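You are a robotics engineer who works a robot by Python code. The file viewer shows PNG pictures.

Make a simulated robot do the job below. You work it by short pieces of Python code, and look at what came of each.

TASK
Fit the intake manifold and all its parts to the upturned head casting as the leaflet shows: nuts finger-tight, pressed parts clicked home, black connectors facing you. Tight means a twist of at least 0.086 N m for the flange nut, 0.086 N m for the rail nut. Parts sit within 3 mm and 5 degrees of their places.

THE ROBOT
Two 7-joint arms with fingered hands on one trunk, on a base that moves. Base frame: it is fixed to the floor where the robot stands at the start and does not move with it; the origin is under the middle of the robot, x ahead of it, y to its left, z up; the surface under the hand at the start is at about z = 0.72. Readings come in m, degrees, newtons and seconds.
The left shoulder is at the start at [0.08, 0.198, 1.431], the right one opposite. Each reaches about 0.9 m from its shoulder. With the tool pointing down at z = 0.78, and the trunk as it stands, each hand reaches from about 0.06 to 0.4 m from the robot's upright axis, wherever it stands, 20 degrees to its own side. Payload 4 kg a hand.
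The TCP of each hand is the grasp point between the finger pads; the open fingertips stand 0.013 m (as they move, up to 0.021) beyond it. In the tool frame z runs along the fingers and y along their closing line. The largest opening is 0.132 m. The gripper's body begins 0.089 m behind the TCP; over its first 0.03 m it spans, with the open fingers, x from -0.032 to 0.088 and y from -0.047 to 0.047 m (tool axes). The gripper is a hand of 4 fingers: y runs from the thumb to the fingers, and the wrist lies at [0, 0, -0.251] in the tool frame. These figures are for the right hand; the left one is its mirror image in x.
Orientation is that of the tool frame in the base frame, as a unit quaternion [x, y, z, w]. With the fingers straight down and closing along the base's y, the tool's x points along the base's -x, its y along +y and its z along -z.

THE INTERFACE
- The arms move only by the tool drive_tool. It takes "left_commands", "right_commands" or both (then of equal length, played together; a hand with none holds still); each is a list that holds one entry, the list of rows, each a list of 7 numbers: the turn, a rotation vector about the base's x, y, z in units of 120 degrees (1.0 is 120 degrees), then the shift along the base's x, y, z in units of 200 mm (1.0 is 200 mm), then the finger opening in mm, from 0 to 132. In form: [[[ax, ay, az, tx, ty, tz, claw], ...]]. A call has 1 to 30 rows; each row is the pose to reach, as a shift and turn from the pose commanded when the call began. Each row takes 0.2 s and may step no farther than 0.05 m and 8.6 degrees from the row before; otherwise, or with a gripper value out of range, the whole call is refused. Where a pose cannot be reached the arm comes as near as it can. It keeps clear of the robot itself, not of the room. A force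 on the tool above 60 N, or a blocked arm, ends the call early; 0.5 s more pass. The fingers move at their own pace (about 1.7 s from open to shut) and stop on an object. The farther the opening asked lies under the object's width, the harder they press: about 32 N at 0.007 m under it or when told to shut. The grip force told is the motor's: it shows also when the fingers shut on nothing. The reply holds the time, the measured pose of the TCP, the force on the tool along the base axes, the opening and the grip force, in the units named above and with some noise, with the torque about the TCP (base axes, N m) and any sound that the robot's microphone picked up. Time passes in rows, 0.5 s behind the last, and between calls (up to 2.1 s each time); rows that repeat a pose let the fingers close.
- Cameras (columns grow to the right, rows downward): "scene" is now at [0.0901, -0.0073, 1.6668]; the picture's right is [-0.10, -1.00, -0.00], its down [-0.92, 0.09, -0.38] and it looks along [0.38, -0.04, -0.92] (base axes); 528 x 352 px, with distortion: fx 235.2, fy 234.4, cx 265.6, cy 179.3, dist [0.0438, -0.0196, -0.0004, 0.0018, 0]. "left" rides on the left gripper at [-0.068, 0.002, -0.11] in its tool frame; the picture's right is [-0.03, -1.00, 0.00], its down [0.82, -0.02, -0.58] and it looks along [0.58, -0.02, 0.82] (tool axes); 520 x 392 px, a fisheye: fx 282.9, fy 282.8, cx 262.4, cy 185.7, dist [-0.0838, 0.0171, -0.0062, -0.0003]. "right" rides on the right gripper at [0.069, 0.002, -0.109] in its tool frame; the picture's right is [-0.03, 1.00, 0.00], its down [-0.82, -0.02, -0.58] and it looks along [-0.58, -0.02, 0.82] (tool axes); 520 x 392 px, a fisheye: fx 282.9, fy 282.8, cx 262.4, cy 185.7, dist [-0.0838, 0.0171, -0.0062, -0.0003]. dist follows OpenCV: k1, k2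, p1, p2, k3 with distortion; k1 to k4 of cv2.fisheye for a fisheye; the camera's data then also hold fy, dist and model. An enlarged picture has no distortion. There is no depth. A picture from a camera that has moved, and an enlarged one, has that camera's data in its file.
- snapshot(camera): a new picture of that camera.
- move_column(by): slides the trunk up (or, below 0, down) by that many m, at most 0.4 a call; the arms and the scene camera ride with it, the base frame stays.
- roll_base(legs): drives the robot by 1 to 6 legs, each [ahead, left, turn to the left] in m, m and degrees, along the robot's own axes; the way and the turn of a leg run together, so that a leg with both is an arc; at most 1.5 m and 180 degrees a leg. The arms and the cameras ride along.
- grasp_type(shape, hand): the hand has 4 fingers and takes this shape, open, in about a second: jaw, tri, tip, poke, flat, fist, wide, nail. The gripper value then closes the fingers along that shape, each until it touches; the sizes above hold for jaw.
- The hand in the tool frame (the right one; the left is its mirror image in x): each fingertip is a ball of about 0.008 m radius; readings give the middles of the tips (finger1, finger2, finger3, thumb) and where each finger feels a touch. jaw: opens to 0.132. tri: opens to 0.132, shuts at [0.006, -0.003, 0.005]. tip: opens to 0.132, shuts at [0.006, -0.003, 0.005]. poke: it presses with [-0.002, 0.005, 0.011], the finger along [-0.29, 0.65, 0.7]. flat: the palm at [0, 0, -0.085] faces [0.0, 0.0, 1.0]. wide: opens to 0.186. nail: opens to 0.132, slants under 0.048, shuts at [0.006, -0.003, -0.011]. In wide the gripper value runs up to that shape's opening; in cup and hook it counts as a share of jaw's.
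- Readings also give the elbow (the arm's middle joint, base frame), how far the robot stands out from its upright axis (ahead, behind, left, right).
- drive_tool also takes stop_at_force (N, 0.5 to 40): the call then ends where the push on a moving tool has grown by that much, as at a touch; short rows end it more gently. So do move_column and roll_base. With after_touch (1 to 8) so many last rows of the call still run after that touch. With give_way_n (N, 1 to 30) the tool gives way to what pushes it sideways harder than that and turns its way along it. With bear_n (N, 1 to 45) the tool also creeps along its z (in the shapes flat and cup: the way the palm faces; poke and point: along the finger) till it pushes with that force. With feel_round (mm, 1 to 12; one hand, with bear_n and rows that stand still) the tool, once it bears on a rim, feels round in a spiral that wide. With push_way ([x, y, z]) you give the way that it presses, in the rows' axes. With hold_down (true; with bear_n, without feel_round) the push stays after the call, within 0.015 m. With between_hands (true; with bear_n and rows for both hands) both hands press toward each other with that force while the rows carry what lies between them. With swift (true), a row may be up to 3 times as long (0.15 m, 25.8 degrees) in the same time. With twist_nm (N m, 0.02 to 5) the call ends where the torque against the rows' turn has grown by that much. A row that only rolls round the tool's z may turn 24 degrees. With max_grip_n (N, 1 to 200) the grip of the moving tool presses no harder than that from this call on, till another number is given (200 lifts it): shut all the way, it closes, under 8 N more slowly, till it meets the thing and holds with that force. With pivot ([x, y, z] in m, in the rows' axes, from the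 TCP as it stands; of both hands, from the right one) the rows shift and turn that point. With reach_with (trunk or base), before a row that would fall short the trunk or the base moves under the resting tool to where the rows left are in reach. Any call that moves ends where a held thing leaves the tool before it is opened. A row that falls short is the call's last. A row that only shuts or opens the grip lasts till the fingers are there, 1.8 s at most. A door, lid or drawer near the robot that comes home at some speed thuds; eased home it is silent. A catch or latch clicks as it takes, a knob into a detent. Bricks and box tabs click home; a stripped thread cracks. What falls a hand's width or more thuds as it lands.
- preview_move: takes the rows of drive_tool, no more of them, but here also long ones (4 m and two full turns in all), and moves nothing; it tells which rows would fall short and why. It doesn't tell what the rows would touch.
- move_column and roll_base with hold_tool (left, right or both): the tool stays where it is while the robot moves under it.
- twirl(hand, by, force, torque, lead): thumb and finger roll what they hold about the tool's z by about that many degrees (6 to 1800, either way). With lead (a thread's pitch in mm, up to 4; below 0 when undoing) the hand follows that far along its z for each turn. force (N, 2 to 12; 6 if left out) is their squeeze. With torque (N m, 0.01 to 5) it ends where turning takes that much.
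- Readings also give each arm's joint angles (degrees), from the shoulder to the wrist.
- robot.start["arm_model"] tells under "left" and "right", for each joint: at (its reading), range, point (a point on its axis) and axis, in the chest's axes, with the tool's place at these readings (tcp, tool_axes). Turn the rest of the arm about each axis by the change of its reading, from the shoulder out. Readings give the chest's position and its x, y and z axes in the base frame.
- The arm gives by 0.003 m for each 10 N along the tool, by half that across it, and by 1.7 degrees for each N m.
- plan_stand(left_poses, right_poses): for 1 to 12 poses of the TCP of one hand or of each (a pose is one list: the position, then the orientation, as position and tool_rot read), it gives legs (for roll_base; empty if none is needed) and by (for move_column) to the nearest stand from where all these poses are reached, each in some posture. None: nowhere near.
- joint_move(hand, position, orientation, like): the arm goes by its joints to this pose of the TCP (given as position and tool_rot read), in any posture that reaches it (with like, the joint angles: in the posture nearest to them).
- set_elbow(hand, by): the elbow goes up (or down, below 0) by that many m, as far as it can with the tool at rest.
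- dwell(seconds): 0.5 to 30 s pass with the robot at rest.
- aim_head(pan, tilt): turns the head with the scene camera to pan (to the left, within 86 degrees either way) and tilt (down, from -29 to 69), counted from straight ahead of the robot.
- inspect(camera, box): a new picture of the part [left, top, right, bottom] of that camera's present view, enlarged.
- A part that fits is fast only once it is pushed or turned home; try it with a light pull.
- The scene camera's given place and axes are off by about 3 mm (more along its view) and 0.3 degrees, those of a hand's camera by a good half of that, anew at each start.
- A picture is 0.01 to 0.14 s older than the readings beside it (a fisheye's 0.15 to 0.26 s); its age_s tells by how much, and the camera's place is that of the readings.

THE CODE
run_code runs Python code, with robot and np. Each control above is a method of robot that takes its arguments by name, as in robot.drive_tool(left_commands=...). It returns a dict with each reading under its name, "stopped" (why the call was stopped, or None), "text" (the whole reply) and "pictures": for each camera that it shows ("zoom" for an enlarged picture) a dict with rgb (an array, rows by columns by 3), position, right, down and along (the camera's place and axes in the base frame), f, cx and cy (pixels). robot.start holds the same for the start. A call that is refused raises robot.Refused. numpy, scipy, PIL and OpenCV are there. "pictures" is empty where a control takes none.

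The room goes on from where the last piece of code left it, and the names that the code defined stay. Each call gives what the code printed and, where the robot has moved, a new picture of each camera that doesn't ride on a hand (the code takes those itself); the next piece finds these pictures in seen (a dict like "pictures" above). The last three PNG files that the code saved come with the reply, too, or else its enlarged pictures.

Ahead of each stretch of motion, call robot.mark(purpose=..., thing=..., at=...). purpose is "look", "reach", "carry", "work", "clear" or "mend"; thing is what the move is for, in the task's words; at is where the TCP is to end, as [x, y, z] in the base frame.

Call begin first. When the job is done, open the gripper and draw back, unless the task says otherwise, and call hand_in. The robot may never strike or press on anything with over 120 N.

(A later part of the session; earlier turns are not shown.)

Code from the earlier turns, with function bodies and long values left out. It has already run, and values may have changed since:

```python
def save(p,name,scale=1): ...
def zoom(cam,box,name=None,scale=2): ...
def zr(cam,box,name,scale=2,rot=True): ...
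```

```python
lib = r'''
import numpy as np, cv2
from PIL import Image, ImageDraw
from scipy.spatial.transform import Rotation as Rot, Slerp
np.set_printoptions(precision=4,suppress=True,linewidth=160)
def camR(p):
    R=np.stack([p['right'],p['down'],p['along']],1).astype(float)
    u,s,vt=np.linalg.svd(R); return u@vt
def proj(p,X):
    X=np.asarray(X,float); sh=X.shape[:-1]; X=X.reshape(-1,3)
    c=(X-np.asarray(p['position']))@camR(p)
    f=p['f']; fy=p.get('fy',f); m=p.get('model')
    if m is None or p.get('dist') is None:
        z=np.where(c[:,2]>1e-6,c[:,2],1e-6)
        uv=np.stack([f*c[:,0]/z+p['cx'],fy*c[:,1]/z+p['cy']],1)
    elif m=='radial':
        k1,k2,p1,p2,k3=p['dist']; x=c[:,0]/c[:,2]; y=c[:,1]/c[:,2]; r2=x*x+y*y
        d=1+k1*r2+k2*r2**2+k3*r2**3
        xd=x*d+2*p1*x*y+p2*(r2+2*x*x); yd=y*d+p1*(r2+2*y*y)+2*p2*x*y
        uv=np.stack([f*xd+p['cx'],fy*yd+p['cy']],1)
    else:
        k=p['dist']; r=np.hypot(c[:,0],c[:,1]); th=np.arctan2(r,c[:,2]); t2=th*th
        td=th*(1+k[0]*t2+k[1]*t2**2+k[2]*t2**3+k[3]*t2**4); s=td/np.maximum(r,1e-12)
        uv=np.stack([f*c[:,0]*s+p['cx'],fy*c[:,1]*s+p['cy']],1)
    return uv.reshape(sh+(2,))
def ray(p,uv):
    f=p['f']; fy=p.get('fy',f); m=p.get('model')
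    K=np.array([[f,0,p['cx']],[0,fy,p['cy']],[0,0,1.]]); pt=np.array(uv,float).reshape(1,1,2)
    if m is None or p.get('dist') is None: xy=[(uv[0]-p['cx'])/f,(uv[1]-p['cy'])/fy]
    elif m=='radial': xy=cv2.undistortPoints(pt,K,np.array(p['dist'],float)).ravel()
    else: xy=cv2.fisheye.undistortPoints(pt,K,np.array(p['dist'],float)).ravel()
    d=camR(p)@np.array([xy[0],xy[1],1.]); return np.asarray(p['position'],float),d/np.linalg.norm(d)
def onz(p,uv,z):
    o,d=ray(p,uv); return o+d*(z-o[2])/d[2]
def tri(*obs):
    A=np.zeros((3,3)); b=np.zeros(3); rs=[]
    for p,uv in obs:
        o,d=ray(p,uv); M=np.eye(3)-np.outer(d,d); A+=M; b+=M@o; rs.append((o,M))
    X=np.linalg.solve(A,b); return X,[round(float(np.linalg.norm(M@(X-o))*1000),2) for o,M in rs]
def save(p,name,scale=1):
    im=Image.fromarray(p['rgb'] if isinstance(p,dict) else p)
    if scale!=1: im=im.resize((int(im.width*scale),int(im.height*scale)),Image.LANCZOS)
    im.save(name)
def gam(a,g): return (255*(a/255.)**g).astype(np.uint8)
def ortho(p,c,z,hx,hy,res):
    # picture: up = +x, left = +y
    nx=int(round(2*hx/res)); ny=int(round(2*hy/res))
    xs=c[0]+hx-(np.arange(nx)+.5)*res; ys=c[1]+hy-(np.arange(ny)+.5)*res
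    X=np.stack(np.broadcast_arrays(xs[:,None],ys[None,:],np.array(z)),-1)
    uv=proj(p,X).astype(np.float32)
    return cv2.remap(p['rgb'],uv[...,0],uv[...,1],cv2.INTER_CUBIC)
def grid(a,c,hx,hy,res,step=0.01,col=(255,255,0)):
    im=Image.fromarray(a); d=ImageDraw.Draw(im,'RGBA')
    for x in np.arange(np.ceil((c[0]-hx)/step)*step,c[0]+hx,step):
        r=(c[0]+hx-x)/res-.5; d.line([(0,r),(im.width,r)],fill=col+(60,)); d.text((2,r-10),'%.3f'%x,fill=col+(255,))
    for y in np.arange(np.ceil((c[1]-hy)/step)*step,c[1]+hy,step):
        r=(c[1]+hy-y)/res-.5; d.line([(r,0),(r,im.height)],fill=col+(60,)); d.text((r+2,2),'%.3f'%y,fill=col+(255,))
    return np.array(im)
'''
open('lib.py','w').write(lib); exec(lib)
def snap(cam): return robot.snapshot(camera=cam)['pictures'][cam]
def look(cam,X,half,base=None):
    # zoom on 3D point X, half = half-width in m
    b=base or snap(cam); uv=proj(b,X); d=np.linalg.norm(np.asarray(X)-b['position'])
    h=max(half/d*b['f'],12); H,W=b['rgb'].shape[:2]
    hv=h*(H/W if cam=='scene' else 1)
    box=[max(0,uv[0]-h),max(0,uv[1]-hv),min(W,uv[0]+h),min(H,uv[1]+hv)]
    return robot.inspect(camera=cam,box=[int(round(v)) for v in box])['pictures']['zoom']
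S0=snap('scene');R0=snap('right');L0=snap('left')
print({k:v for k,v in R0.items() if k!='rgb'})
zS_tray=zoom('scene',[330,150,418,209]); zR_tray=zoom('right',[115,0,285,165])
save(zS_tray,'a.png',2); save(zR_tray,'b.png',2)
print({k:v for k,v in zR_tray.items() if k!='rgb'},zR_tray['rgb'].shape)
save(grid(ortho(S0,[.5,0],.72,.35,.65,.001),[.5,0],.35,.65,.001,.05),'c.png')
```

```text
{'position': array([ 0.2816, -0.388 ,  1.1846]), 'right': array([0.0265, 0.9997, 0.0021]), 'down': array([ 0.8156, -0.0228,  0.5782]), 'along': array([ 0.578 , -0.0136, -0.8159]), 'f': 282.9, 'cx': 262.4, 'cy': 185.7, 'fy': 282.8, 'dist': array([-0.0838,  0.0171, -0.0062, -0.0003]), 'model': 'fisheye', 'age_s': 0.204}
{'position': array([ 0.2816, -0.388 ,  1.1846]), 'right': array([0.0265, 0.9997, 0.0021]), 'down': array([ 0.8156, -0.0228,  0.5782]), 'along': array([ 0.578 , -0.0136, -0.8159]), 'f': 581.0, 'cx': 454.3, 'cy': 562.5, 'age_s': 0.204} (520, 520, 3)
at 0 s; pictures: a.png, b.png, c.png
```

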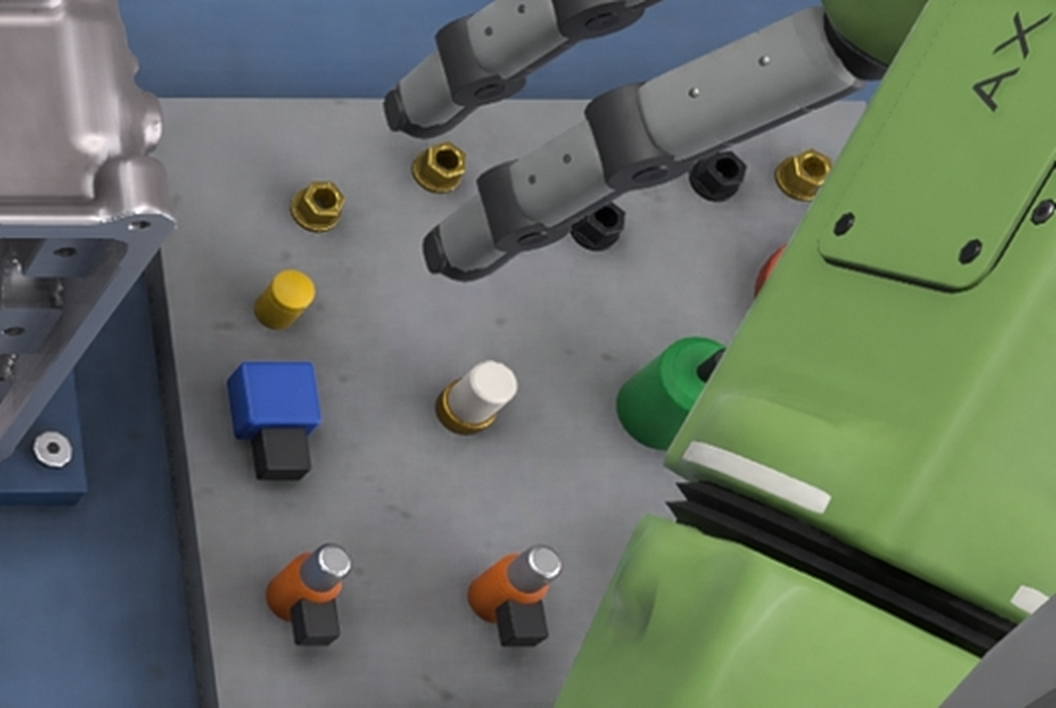

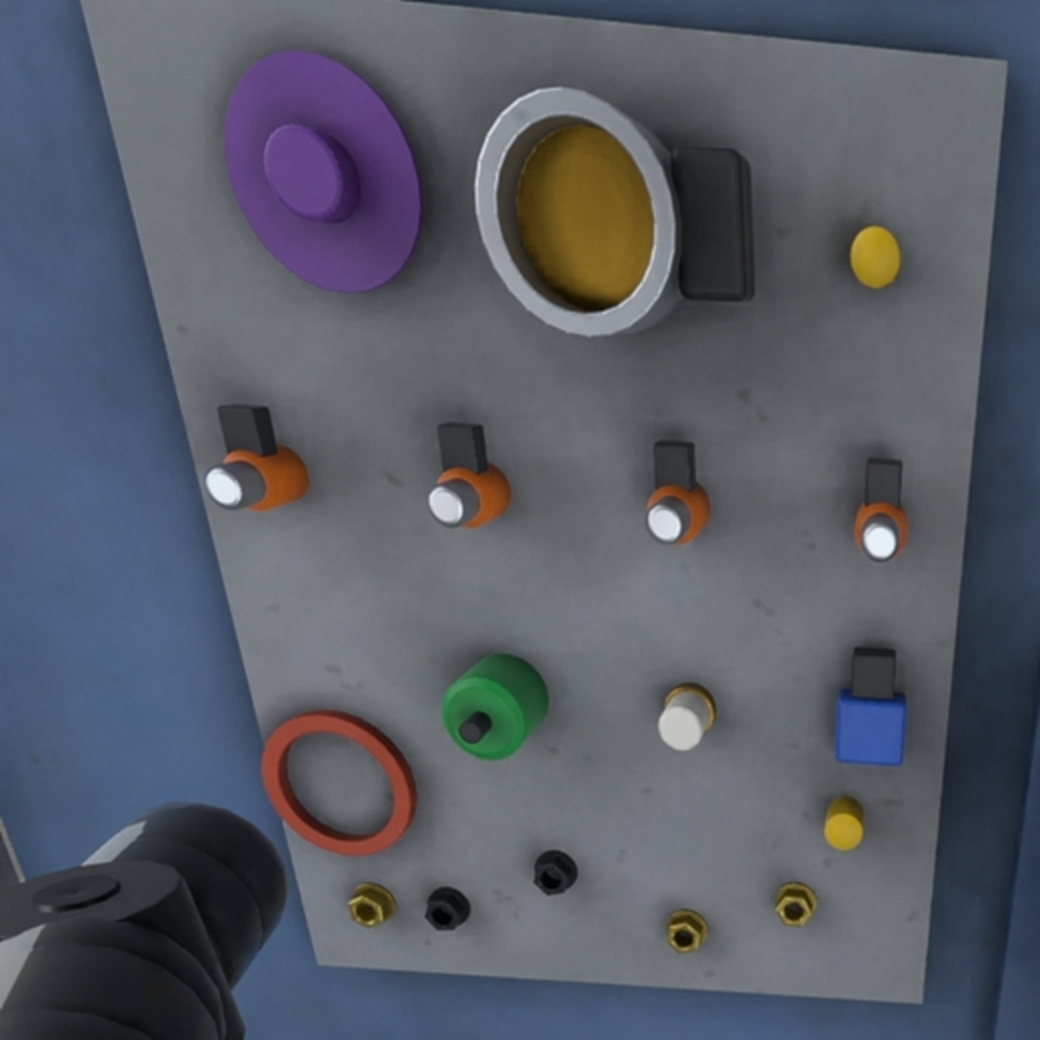

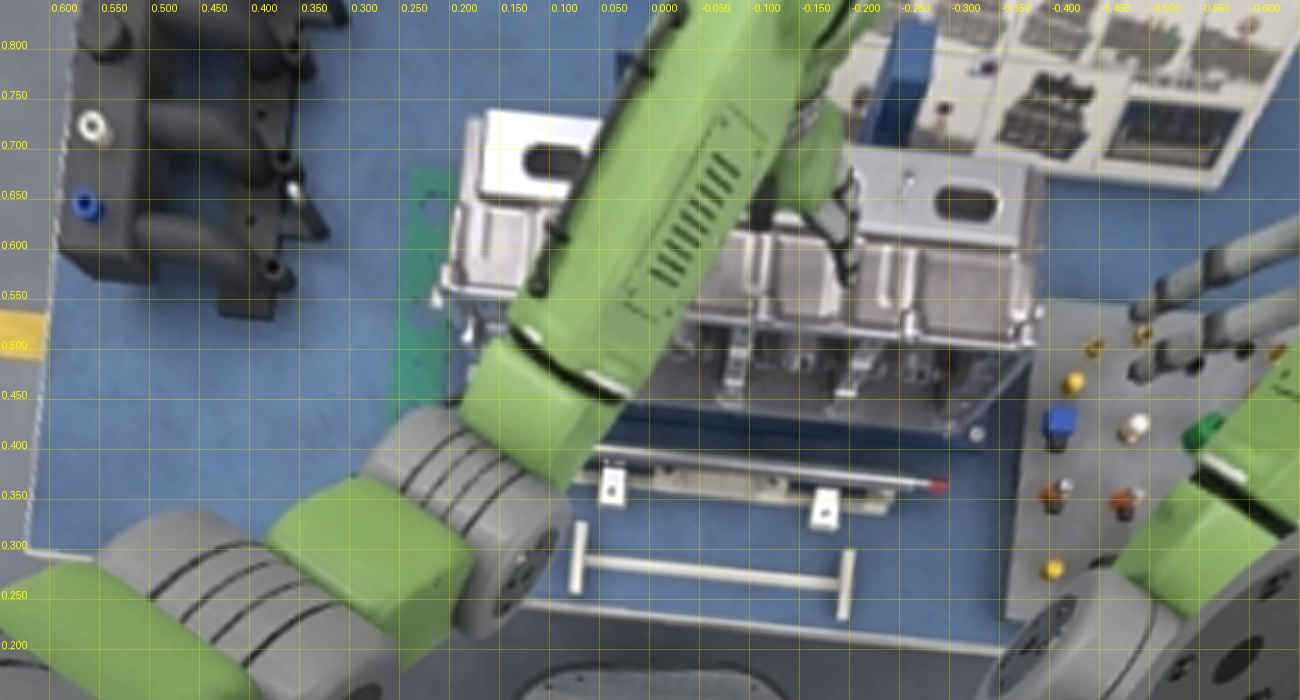

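```python
def h(u,v,s=2): return ((u+.5)/s-.5,(v+.5)/s-.5)
pairs={'nutA':((322,198),(796,907)),'nutB':((446,159),(686,936)),'nutC':((812,166),(367,911)),'bnut2':((724,168),(444,914)),
'capA':((293,289),(844,831)),'white':((492,383),(681,727)),'inj1':((331,561),(880,540)),'inj2':((542,562),(665,523)),'blue_c':((281,393),(869,732))}
for k,(a,b) in pairs.items(): print(k,*tri((zS_tray,h(*a)),(zR_tray,h(*b))))
zS_head=zoom('scene',[280,125,350,172],'a.png')
zL_head=zoom('left',[330,0,520,130],'b.png')
zR_head=zoom('right',[280,70,420,250],'c.png')
```

```text
nutA [ 0.4926 -0.4406  0.7324] [4.23, 4.23]
nutB [ 0.5036 -0.4887  0.7338] [3.85, 3.85]
nutC [ 0.4891 -0.6225  0.7318] [3.69, 3.69]
bnut2 [ 0.4915 -0.5903  0.7316] [3.69, 3.69]
capA [ 0.4547 -0.4172  0.7434] [3.31, 3.31]
white [ 0.409  -0.4731  0.7547] [3.1, 3.1]
inj1 [ 0.3473 -0.3973  0.7667] [3.08, 3.08]
inj2 [ 0.3395 -0.4653  0.7711] [2.77, 2.77]
blue_c [ 0.417  -0.4053  0.7407] [3.29, 3.29]
at 0 s; pictures: a.png, b.png, c.png
```

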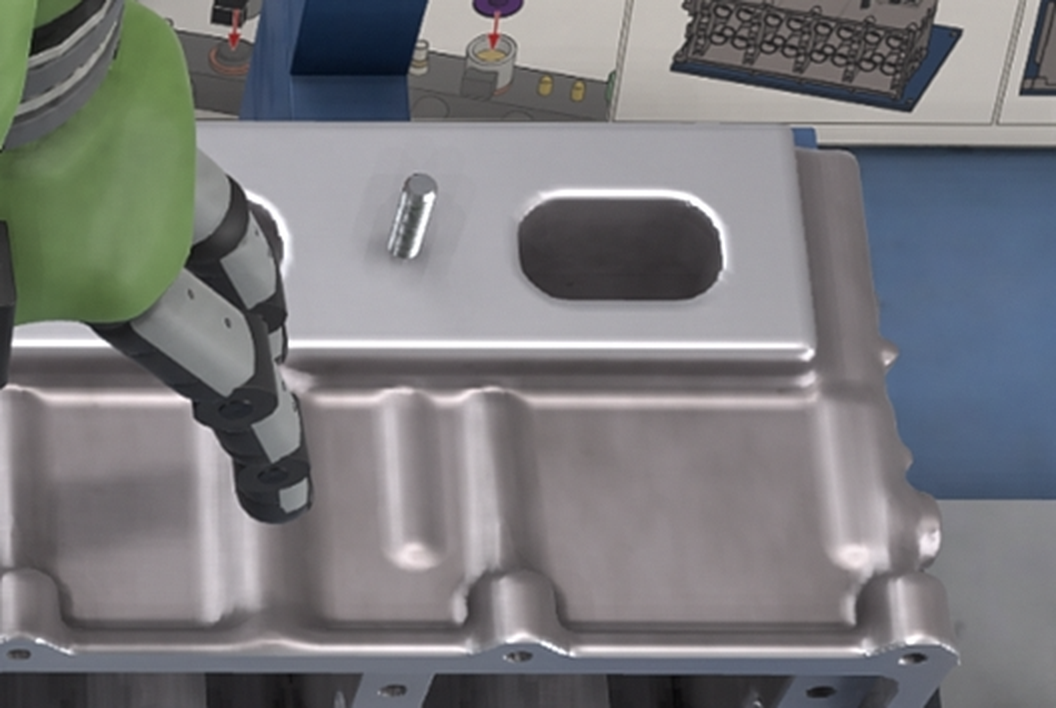

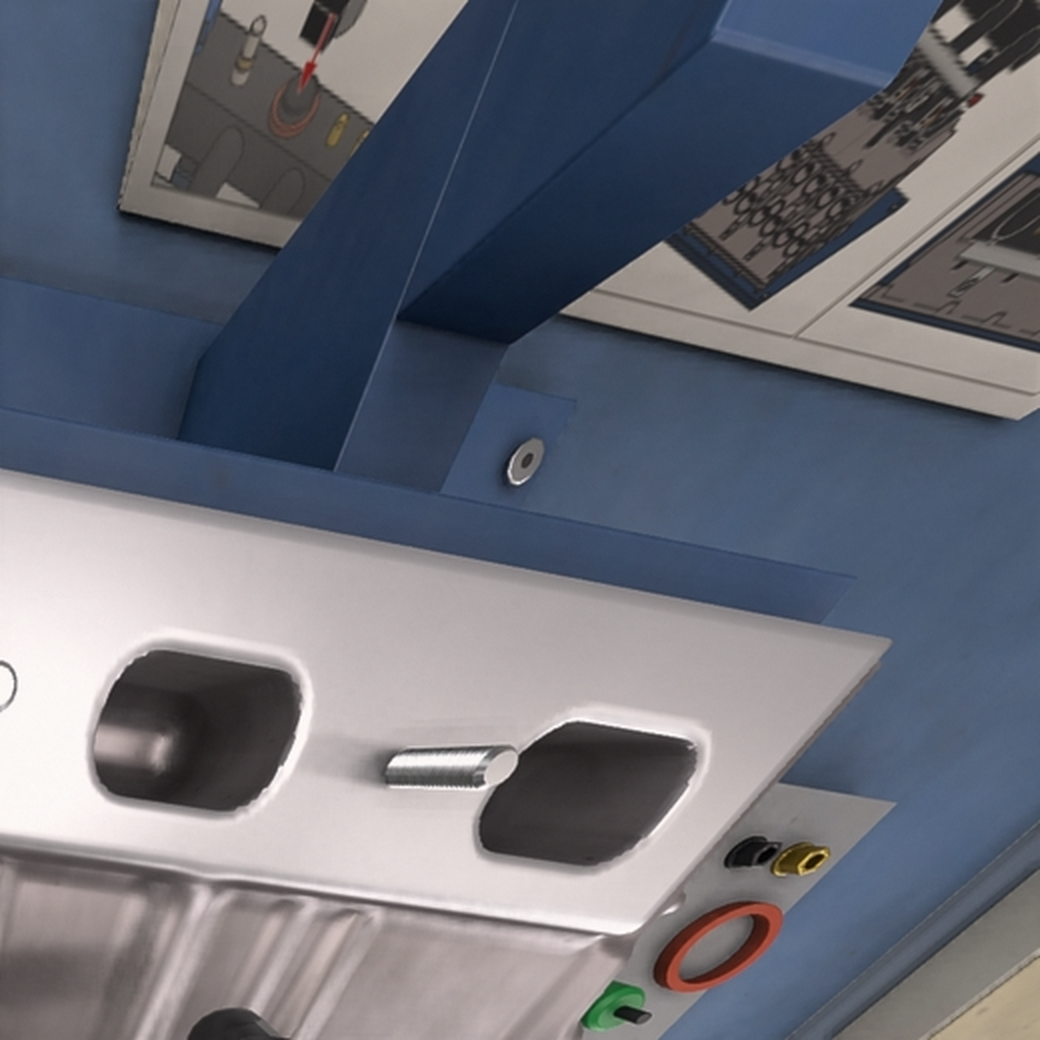

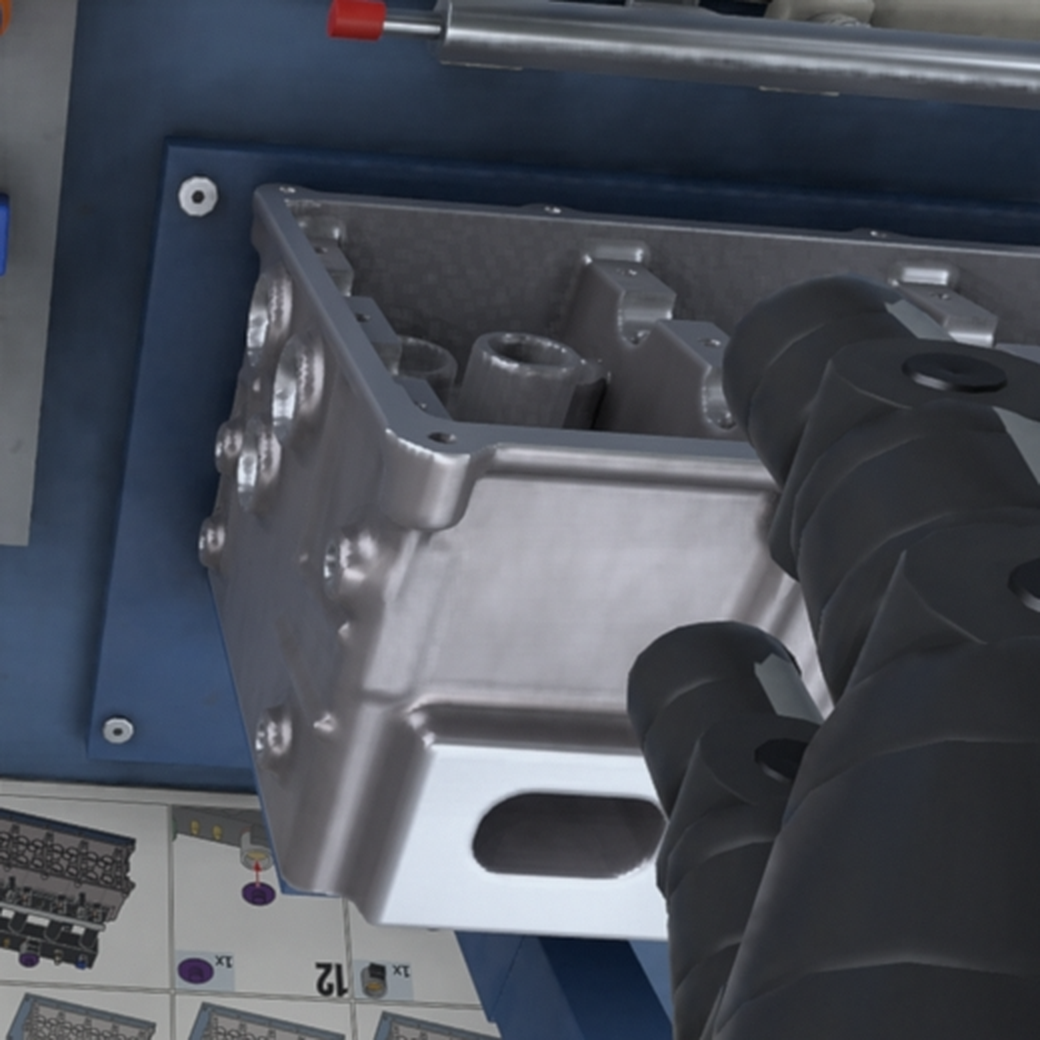

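```python
print('stud R top',*tri((zS_head,h(421,186)),(zL_head,h(499,766))))
print('stud R base',*tri((zS_head,h(402,248)),(zL_head,h(397,769))))
print('corner far R',*tri((zS_head,h(793,126)),(zL_head,h(891,640)),(zR_head,h(378,924))))
print('corner near R',*tri((zS_head,h(812,350)),(zL_head,h(640,932)),(zR_head,h(430,745))))
print('bolt far R',*tri((zL_head,h(526,461)),(zR_head,h(118,731))))
zL_a=zoom('left',[20,0,200,80],'a.png')
zL_b=zoom('left',[170,0,350,80],'b.png')
zL_c=zoom('left',[0,20,130,170],'c.png')
```

```text
stud R top [ 0.5261 -0.1962  0.9582] [0.32, 0.32]
stud R base [ 0.5256 -0.1959  0.9314] [0.47, 0.47]
corner far R [ 0.5506 -0.2958  0.9287] [2.48, 1.38, 3.69]
corner near R [ 0.4879 -0.2899  0.9289] [2.21, 1.42, 3.11]
bolt far R [ 0.6408 -0.3507  0.7189] [2.13, 2.13]
at 0 s; pictures: a.png, b.png, c.png
```

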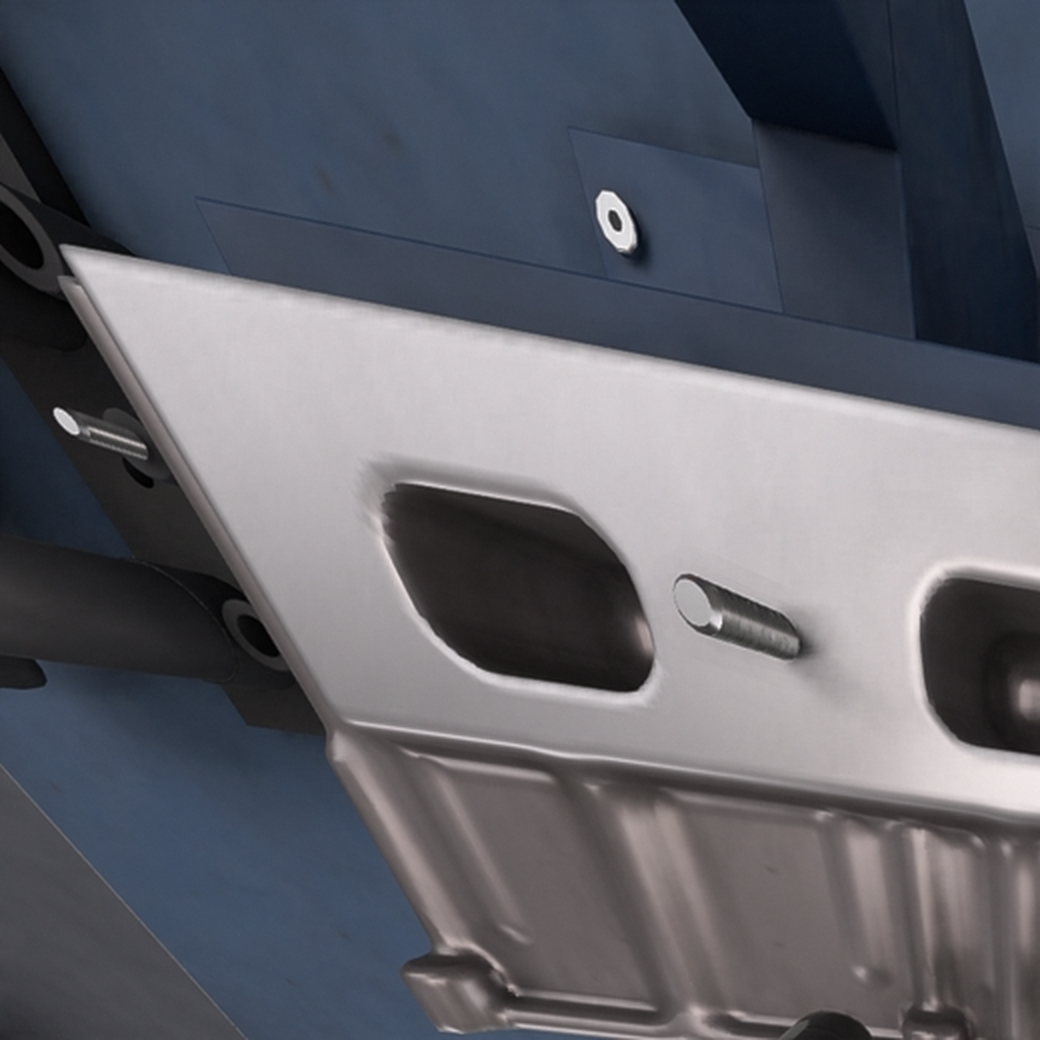

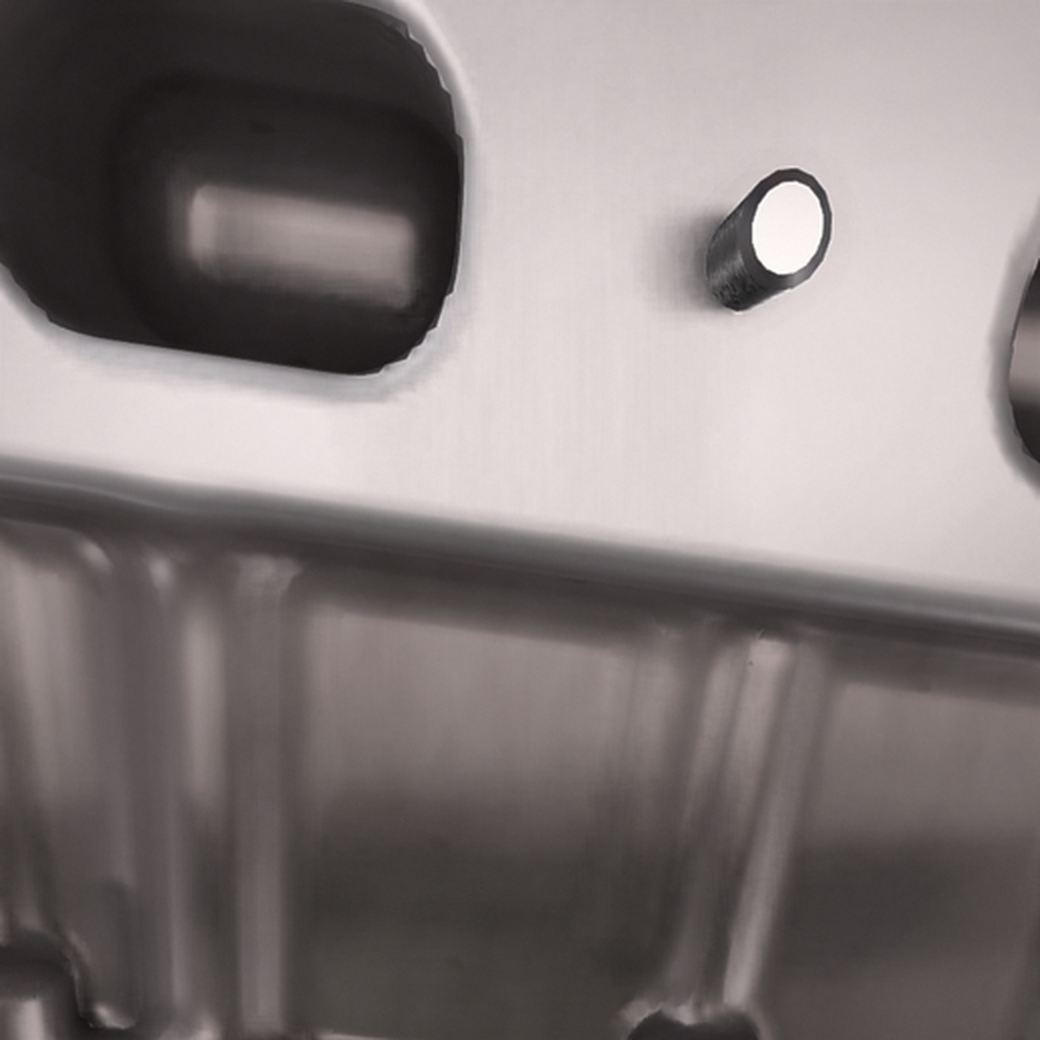

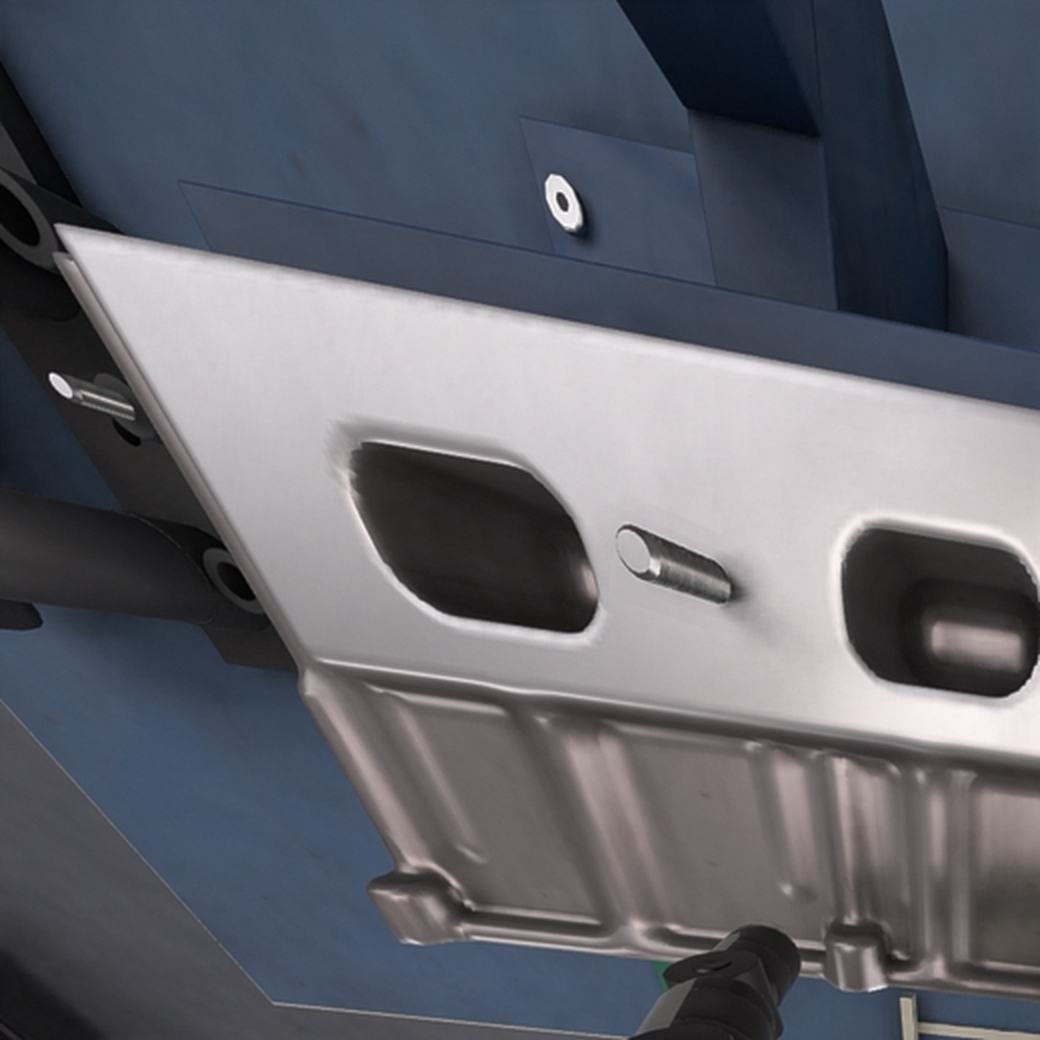

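```python
for zt in (0.955,0.958):
    a=onz(zL_a,h(692,602),zt); b=onz(zL_b,h(788,228),zt); c=onz(zL_head,h(499,766),zt)
    print(a,b,c,np.linalg.norm(a-b),np.linalg.norm(b-c),np.degrees(np.arctan2(-(a-c)[0],(a-c)[1])))
zS_man=zoom('scene',[115,88,200,185]); zS_g=zoom('scene',[185,135,235,205])
save(zS_man,'a.png',2); save(zS_g,'b.png',2)
zR_g=zoom('right',[470,100,520,160]); save(zR_g,'c.png',2)
print(zS_man['f'],zS_g['f'])
```

```text
[0.547 0.02  0.955] [ 0.5363 -0.0897  0.955 ] [ 0.5259 -0.1988  0.955 ] 0.11018481842161237 0.109646312351171 -5.507641572151368
[0.5465 0.0181 0.958 ] [ 0.536  -0.0892  0.958 ] [ 0.5259 -0.1961  0.958 ] 0.10785039430251045 0.10732329725898515 -5.507641572151375
862.6 1186.9
at 0 s; pictures: a.png, b.png, c.png
```

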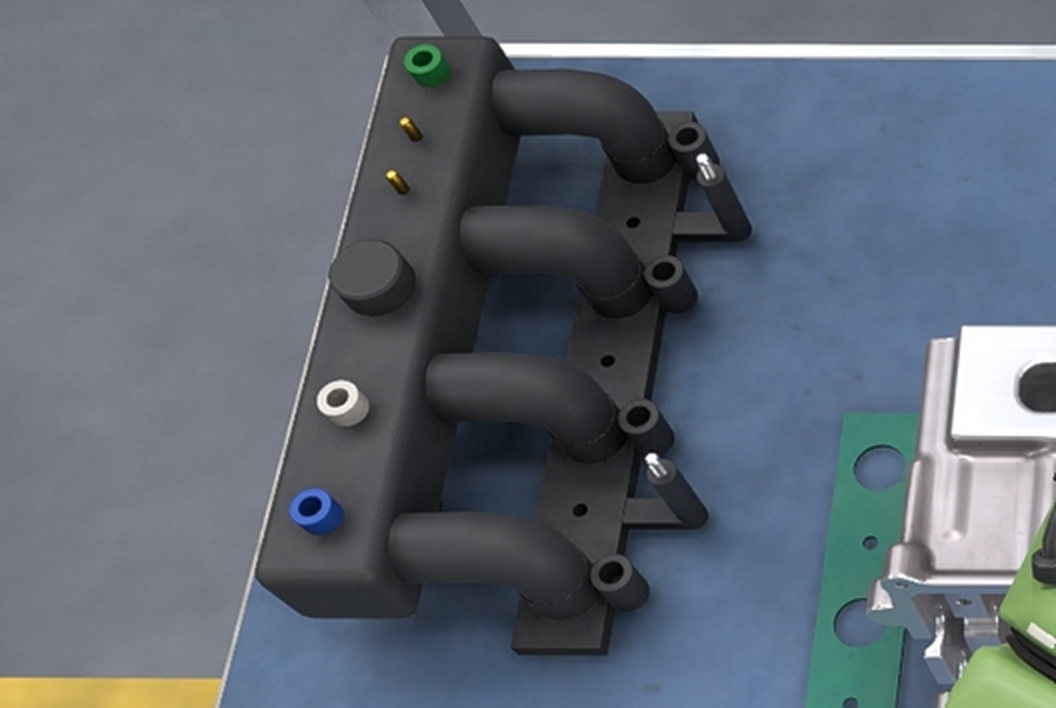

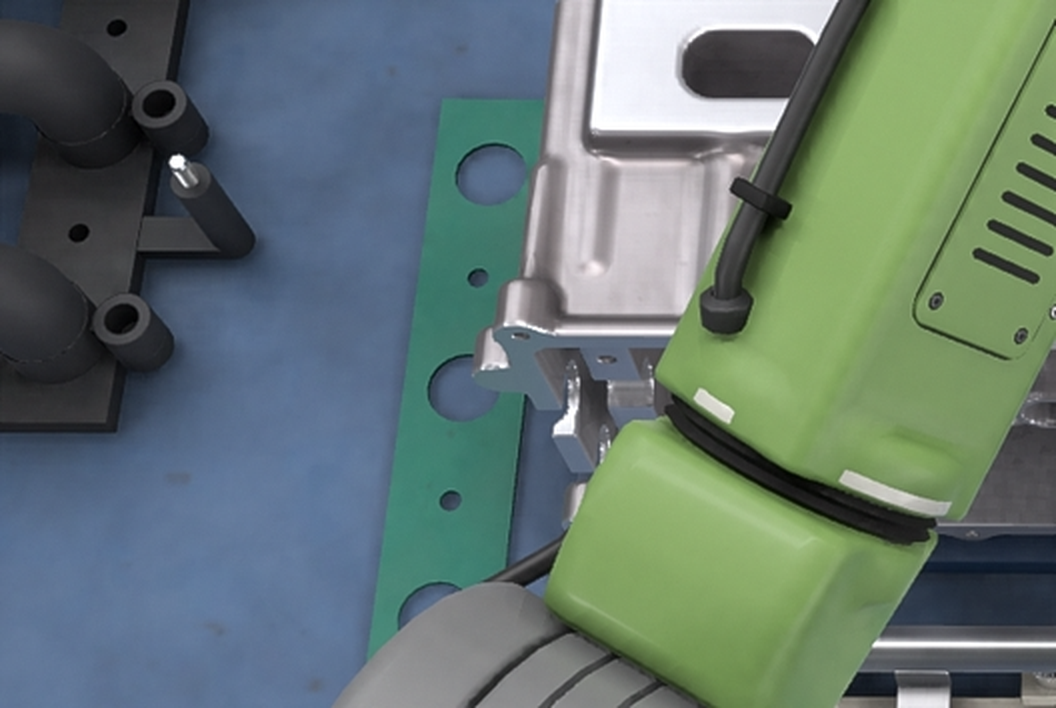

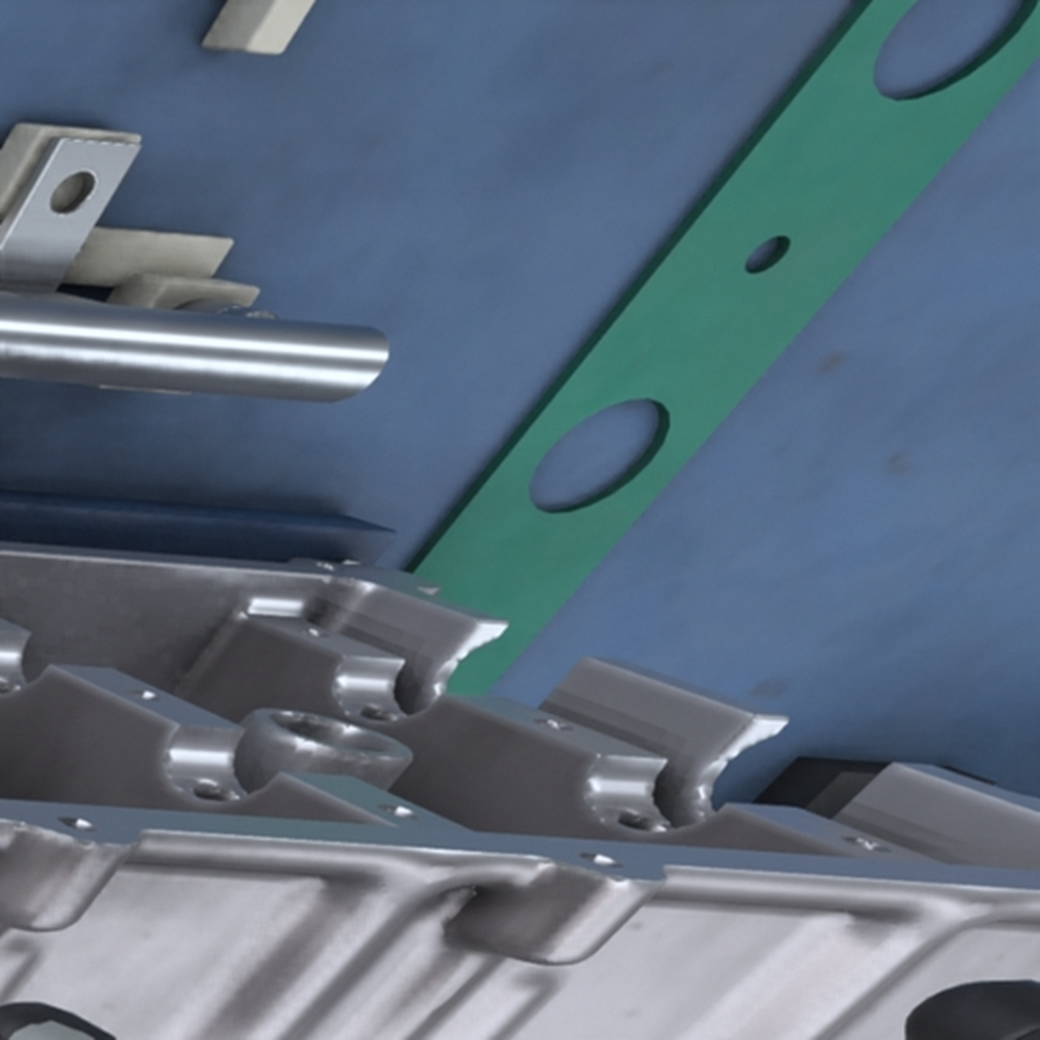

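```python
for n,uv in dict(corner=(442,99),big1=(492,174),h1=(478,277),big2=(465,388),h2=(450,500),edgeL=(370,650),edgeR=(508,560),edgeR2=(526,400)).items(): print(n,onz(zS_g,h(*uv),0.722))
for n,uv in dict(h3=(767,255),big3=(599,455),e1=(412,570),e2=(856,0),f1=(490,690),f2=(1039,62)).items(): print(n,onz(zR_g,h(*uv),0.722))
for n,uv in dict(hA=(633,222),hB=(608,360),hC=(580,510),c1=(512,649),c2=(607,649),c3=(694,112)).items(): print(n,onz(zS_man,h(*uv),0.728))
print('post top near',*tri((zS_man,h(653,460)),(zL_a,h(67,420))))
print('inj seat near',*tri((zS_man,h(611,572)),(zL_a,h(253,633))))
print('casting L',onz(zL_a,h(60,246),.930),onz(zL_a,h(335,720),.930))
print('casting L scene',*tri((zS_g,h(592,132)),(zL_a,h(335,720))))
print('casting boss',*tri((zS_g,h(522,335)),(zR_g,h(603,860))))
for z in (.85,.88,.9): print(z,onz(zS_g,h(474,372),z))
print('bolt far L',onz(zL_a,h(614,219),0.732),'far R',onz(zL_head,h(526,461),0.732),onz(zR_head,h(118,731),.732))
```

```text
corner [0.6792 0.2349 0.722 ]
big1 [0.6377 0.212  0.722 ]
h1 [0.5861 0.2182 0.722 ]
big2 [0.5325 0.2237 0.722 ]
h2 [0.4806 0.2298 0.722 ]
edgeL [0.4165 0.2625 0.722 ]
edgeR [0.4509 0.2052 0.722 ]
edgeR2 [0.5243 0.1973 0.722 ]
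h3 [0.3704 0.2217 0.722 ]
big3 [0.4215 0.2158 0.722 ]
e1 [0.4536 0.1854 0.722 ]
e2 [0.3134 0.1975 0.722 ]
f1 [0.4924 0.2352 0.722 ]
f2 [0.3278 0.2539 0.722 ]
hA [0.8345 0.3732 0.728 ]
hB [0.7288 0.3832 0.728 ]
hC [0.6221 0.3938 0.728 ]
c1 [0.5325 0.4277 0.728 ]
c2 [0.5272 0.3717 0.728 ]
c3 [0.9219 0.337  0.728 ]
post top near [0.6194 0.3299 0.7822] [1.0, 1.0]
inj seat near [0.5703 0.3668 0.7403] [1.13, 1.13]
casting L [0.592  0.1224 0.93  ] [0.5295 0.1293 0.93  ]
casting L scene [0.5297 0.128  0.9314] [0.29, 0.29]
casting boss [0.5055 0.1788 0.8134] [4.66, 4.66]
0.85 [0.4789 0.1891 0.85  ]
0.88 [0.4646 0.1818 0.88  ]
0.9 [0.4551 0.177  0.9   ]
bolt far L [0.6856 0.1398 0.732 ] far R [ 0.6386 -0.3425  0.732 ] [ 0.6283 -0.351   0.732 ]
at 0 s; pictures: none, as the robot has not moved
```

```python
lib2=r'''
from scipy.optimize import least_squares
AM=robot.start['arm_model']
def fk(hand,q,chest=np.zeros(3),Rc=np.eye(3)):
    m=AM[hand]; T=np.eye(3); t=np.zeros(3); pts=[]
    for i in range(7):
        p=np.array(m['point'][i]); a=np.array(m['axis'][i]); a=a/np.linalg.norm(a)
        pts.append(T@p+t)
        R=Rot.from_rotvec(a*np.radians(q[i]-m['at'][i])).as_matrix()
        t=T@(p-R@p)+t; T=T@R
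    P=T@np.array(m['tcp'])+t; Rt=T@np.array(m['tool_axes']).T
    return Rc@P+chest,Rc@Rt,np.array(pts)@Rc.T+chest
def Rz(a): return Rot.from_euler('z',a,degrees=True).as_matrix()
RD=np.diag([-1.,1,-1])
def down(yaw): return Rz(yaw)@RD
def quat(R): return Rot.from_matrix(R).as_quat().tolist()
def ik(hand,P,R,chest,Rc=np.eye(3),q0=None,w=2e-5):
    m=AM[hand]; q0=np.array(m['at'] if q0 is None else q0,float); lo,hi=np.array(m['range']).T
    def f(q):
        p,r,_=fk(hand,q,chest,Rc)
        return np.r_[(p-P),0.2*Rot.from_matrix(r@R.T).as_rotvec(),w*(q-q0)*0.1]
    s=least_squares(f,np.clip(q0,lo+1.1,hi-1.1),bounds=(lo+1,hi-1),x_scale=50,max_nfev=100)
    return s.x,np.linalg.norm(s.fun[:6])
YAW=-5.5
U=Rz(YAW)[:,0]; V=Rz(YAW)[:,1]; Z=np.array([0,0,1.])
'''
open('lib2.py','w').write(lib2); exec(lib2)
st=robot.start
for hd in ('left','right'):
    p,r,pts=fk(hd,st[hd+'_joint angles'],np.array(st['chest position']),np.array(st['chest axes']).T); print(p,st[hd+'_position'])
T={'gasket':('left',[.486,.233,.715],YAW),'gasket place':('left',[.536,-.0895,.94],YAW-90),'gasket place+':('left',[.536,-.0895,.94],YAW+90),
'man pick':('left',[.74,.43,.78],YAW+90),'man pick-':('left',[.74,.43,.78],YAW-90),'man place':('left',[.58,-.094,1.05],YAW),
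'nutC':('right',[.489,-.6225,.735],YAW),'purple':('right',[.25,-.58,.74],YAW),'studL':('right',[.546,.018,.95],YAW),'blue':('right',[.66,.05,1.10],YAW),'green':('right',[.63,-.26,1.10],YAW),'injL':('right',[.52,.07,1.0],YAW)}
for base in ([0,0],[.08,.08],[.1,0],[.1,.1]):
  for cz in (1.3,1.22,1.15):
    out=[]
    for k,(hd,P,y) in T.items():
        q,e=ik(hd,np.array(P),down(y),np.array([base[0],base[1],cz])); out.append('%s %.0f'%(k,e*1000))
    print(base,cz,' | '.join(out))
```

```text
[ 0.4525 -0.0704  0.988 ] [0.4545, -0.0719, 0.9854]
[ 0.3492 -0.3875  1.0765] [0.3511, -0.3892, 1.0748]
[0, 0] 1.3 gasket 0 | gasket place 58 | gasket place+ 0 | man pick 70 | man pick- 124 | man place 0 | nutC 16 | purple 0 | studL 0 | blue 0 | green 0 | injL 0
[0, 0] 1.22 gasket 0 | gasket place 76 | gasket place+ 0 | man pick 52 | man pick- 130 | man place 0 | nutC 0 | purple 0 | studL 0 | blue 0 | green 8 | injL 0
[0, 0] 1.15 gasket 0 | gasket place 95 | gasket place+ 0 | man pick 41 | man pick- 141 | man place 0 | nutC 0 | purple 0 | studL 0 | blue 11 | green 33 | injL 12
[0.08, 0.08] 1.3 gasket 0 | gasket place 28 | gasket place+ 0 | man pick 8 | man pick- 103 | man place 0 | nutC 24 | purple 0 | studL 0 | blue 0 | green 0 | injL 3
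[0.08, 0.08] 1.22 gasket 0 | gasket place 48 | gasket place+ 0 | man pick 0 | man pick- 124 | man place 0 | nutC 1 | purple 0 | studL 20 | blue 20 | green 30 | injL 52
[0.08, 0.08] 1.15 gasket 0 | gasket place 67 | gasket place+ 0 | man pick 0 | man pick- 167 | man place 11 | nutC 0 | purple 0 | studL 62 | blue 46 | green 58 | injL 90
[0.1, 0] 1.3 gasket 0 | gasket place 49 | gasket place+ 0 | man pick 12 | man pick- 117 | man place 0 | nutC 0 | purple 0 | studL 0 | blue 0 | green 23 | injL 0
[0.1, 0] 1.22 gasket 0 | gasket place 79 | gasket place+ 0 | man pick 0 | man pick- 139 | man place 8 | nutC 0 | purple 0 | studL 12 | blue 15 | green 54 | injL 37
[0.1, 0] 1.15 gasket 0 | gasket place 105 | gasket place+ 17 | man pick 0 | man pick- 183 | man place 37 | nutC 0 | purple 0 | studL 53 | blue 41 | green 80 | injL 63
[0.1, 0.1] 1.3 gasket 0 | gasket place 20 | gasket place+ 0 | man pick 0 | man pick- 102 | man place 0 | nutC 28 | purple 0 | studL 0 | blue 0 | green 1 | injL 14
[0.1, 0.1] 1.22 gasket 0 | gasket place 41 | gasket place+ 0 | man pick 0 | man pick- 147 | man place 0 | nutC 5 | purple 0 | studL 30 | blue 27 | green 36 | injL 61
[0.1, 0.1] 1.15 gasket 0 | gasket place 60 | gasket place+ 0 | man pick 0 | man pick- 163 | man place 12 | nutC 0 | purple 0 | studL 71 | blue 55 | green 64 | injL 99
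at 0 s; pictures: none, as the robot has not moved
```

```python
lib3=r'''
ST={'r':robot.start}
def mP(hd,r=None): return np.array((r or ST['r'])[hd+'_position'],float)
def mR(hd,r=None): return Rot.from_quat((r or ST['r'])[hd+'_tool_rot']).as_matrix()
cmd={hd:[mP(hd),mR(hd),132.] for hd in ('left','right')}
def yawof(R): return np.degrees(np.arctan2(-R[0,1],R[1,1]))
def rep(r,hd,tips=False):
    R=mR(hd,r)
    print(hd[0].upper(),'t%.1f'%r['clock'],mP(hd,r),'yaw %.1f tilt'%yawof(R),np.round(np.degrees(R[:2,2]),1),'F',r[hd+'_force'],'M',r[hd+'_moment'],'op',r[hd+'_opening'],'gf',r[hd+'_gripper_force'],'STOP:' if r['stopped'] else '',r['stopped'] or '')
    if tips: print('   tips',r[hd+'_fingertips'])
    known=('clock','left_','right_','trunk travel','robot x','stands out','chest ','head pan')
    ex=[l for l in r['text'].split('\n') if l.strip() and (not l.startswith(known) or (l.startswith(hd) and not any(l.startswith(hd+'_'+k+':') for k in ('position','tool_rot','force','moment','opening','gripper_force','shape','fingertips','joint angles','elbow'))))]
    if ex: print('   |',' | '.join(ex))
def sync(r,hands=('left','right')):
    ST['r']=r
    for hd in hands: cmd[hd][0]=mP(hd,r); cmd[hd][1]=mR(hd,r)
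def path(hd,wps,v=0.04,w=7.5,blend=0.03,n=None):
    P0,R0_,g0=cmd[hd]; Ps=[P0];Rs=[R0_];gs=[g0]
    for wp in wps:
        wp=list(wp)+[None]*(3-len(wp))
        Ps.append(Ps[-1] if wp[0] is None else np.array(wp[0],float)); Rs.append(Rs[-1] if wp[1] is None else wp[1]); gs.append(gs[-1] if wp[2] is None else wp[2])
    Ps=np.array(Ps); RR=Rot.from_matrix(np.array(Rs))
    c=[max(np.linalg.norm(Ps[i+1]-Ps[i])/v,np.degrees((RR[i+1]*RR[i].inv()).magnitude())/w,1e-3) for i in range(len(Ps)-1)]
    s=np.r_[0,np.cumsum(c)]; L=s[-1]
    N=n or max(int(np.ceil(L+ (1.5 if L>2 else 0))),1)
    if N>=4 and N-L>=1.0:
        wt=np.ones(N); wt[0]=.55; wt[-1]=.35; wt[-2]=.75
    else: wt=np.ones(N)
    ts=np.cumsum(wt)/wt.sum()*L; ts[-1]=L
    sl=Slerp(s,RR); out=[]
    for t in ts:
        b=min(blend/v,t,L-t) if len(Ps)>2 else 0
        tt=np.linspace(t-b,t+b,9)
        P=np.array([np.interp(tt,s,Ps[:,k]).mean() for k in range(3)])
        out.append((P,sl(min(t,L)).as_matrix(),float(np.interp(t,s,gs))))
    return out
def torows(hd,poses):
    P0,R0_,_=cmd[hd]
    return [[*(np.degrees(Rot.from_matrix(R@R0_.T).as_rotvec())/120).tolist(),*((P-P0)/0.2).tolist(),float(g)] for P,R,g in poses]
def play(d,quiet=False,tips=False,**kw):
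    n=max(len(p) for p in d.values())
    d={hd:p+[p[-1]]*(n-len(p)) for hd,p in d.items()}
    for i in range(0,n,30):
        part={hd:p[i:i+30] for hd,p in d.items()}
        r=robot.drive_tool(**{hd+'_commands':[torows(hd,p)] for hd,p in part.items()},**kw); ST['r']=r
        for hd,p in part.items():
            cmd[hd]=[p[-1][0].copy(),p[-1][1].copy(),p[-1][2]]
            if r['stopped'] or kw.get('bear_n') or kw.get('give_way_n'): sync(r,[hd])
        if r['stopped']: break
    if not quiet:
        for hd in d: rep(r,hd,tips)
    return r
def go(hd,*wps,v=0.04,w=7.5,blend=0.03,n=None,hold=0,**kw):
    p=path(hd,wps,v,w,blend,n); return play({hd:p+[p[-1]]*hold},**kw)
def prev(hd,*wps,**kw):
    p=path(hd,wps,**kw); 
    if len(p)>30: p=[p[int(i)] for i in np.linspace(0,len(p)-1,30)]
    r=robot.preview_move(**{hd+'_commands':[torows(hd,p)]}); print(r['text']); return r
def uv_(P): return np.array([np.dot(P,U),np.dot(P,V),P[2]])
def xy_(u,v,z): return U*u+V*v+Z*z
'''
open('lib3.py','w').write(lib3); exec(lib3)
r=prev('left',([0.42,0.27,1.06],down(YAW),66))
print(r.keys())
print(robot.plan_stand(left_poses=[[.74,.43,.78]+quat(down(YAW+90)),[.58,-.094,1.05]+quat(down(YAW)),[.486,.233,.715]+quat(down(YAW))])['text'])
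print(zR_g['f'])
```

```text
every row is in reach
left fingertips at the last pose, as now bent (base frame): [[0.443, 0.343, 1.057], [0.407, 0.347, 1.057], [0.393, 0.199, 1.057], [0.429, 0.196, 1.057]]
dict_keys(['stopped', 'text', 'every row is in reach', 'left fingertips at the last pose, as now bent (base frame)', 'pictures'])
legs: [[0.225, 0.15, 0.0]]
by: -0.2
796.0
at 0 s; pictures: scene
```

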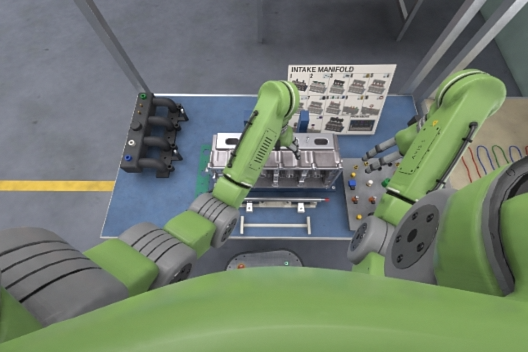

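```python
robot.mark(purpose='reach',thing='gasket',at=[0.486,0.233,0.715])
r=robot.grasp_type(shape='nail',hand='left'); rep(r,'left',True)
r=go('left',([0.43,0.27,1.04],down(YAW),66),tips=True)
r=robot.move_column(by=-0.14); sync(r); rep(r,'left',True); rep(r,'right'); print(r['chest position'],r['left_joint angles'],r['left_elbow'],r['robot x, y, heading'])
L1=snap('left'); save(L1,'a.png',2)
S1=snap('scene')
zS1=zoom('scene',[150,100,290,250],'b.png')
```

```text
L t0.9 [ 0.4546 -0.0719  0.9857] yaw -0.0 tilt [-0.1  0.1] F [0.2, -0.1, 0.3] M [0.03, -0.03, 0.01] op 0.1319 gf 0.1  
   tips [[-0.0179, 0.0736, 0.0051], [0.0185, 0.0743, 0.0047], [0.0186, -0.074, 0.0049], [-0.018, -0.0743, 0.0051]]
L t4.1 [0.4281 0.2695 1.043 ] yaw -5.3 tilt [-0.  -0.2] F [0.3, -0.4, 0.7] M [-0.01, 0.01, 0.01] op 0.0661 gf 0.0  
   tips [[-0.0174, 0.0419, 0.0013], [0.0183, 0.0405, 0.0001], [0.018, -0.0406, 0.0024], [-0.0183, -0.041, 0.002]]
   | left joints allow a turn about the tool's z of: [10.0, -350.0]
L t6.4 [0.4279 0.2695 0.9027] yaw -5.3 tilt [-0.  -0.3] F [-0.6, 0.1, 0.1] M [-0.03, 0.02, 0.01] op 0.0661 gf 0.0  
   tips [[-0.0174, 0.0419, 0.0013], [0.0183, 0.0405, 0.0001], [0.018, -0.0406, 0.0024], [-0.0183, -0.041, 0.002]]
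R t6.4 [ 0.3498 -0.3867  0.935 ] yaw 0.1 tilt [0. 0.] F [-0.5, 0.4, 0.7] M [-0.01, 0.0, 0.01] op 0.1319 gf 0.1  
[0.0025, 0.0, 1.294] [11.9, -35.7, 87.4, 58.8, 123.7, 143.3, -163.5] [0.1326, 0.2081, 1.0833] [0.0003, 0.0011, -0.2]
at 6 s; pictures: scene, a.png, b.png
```

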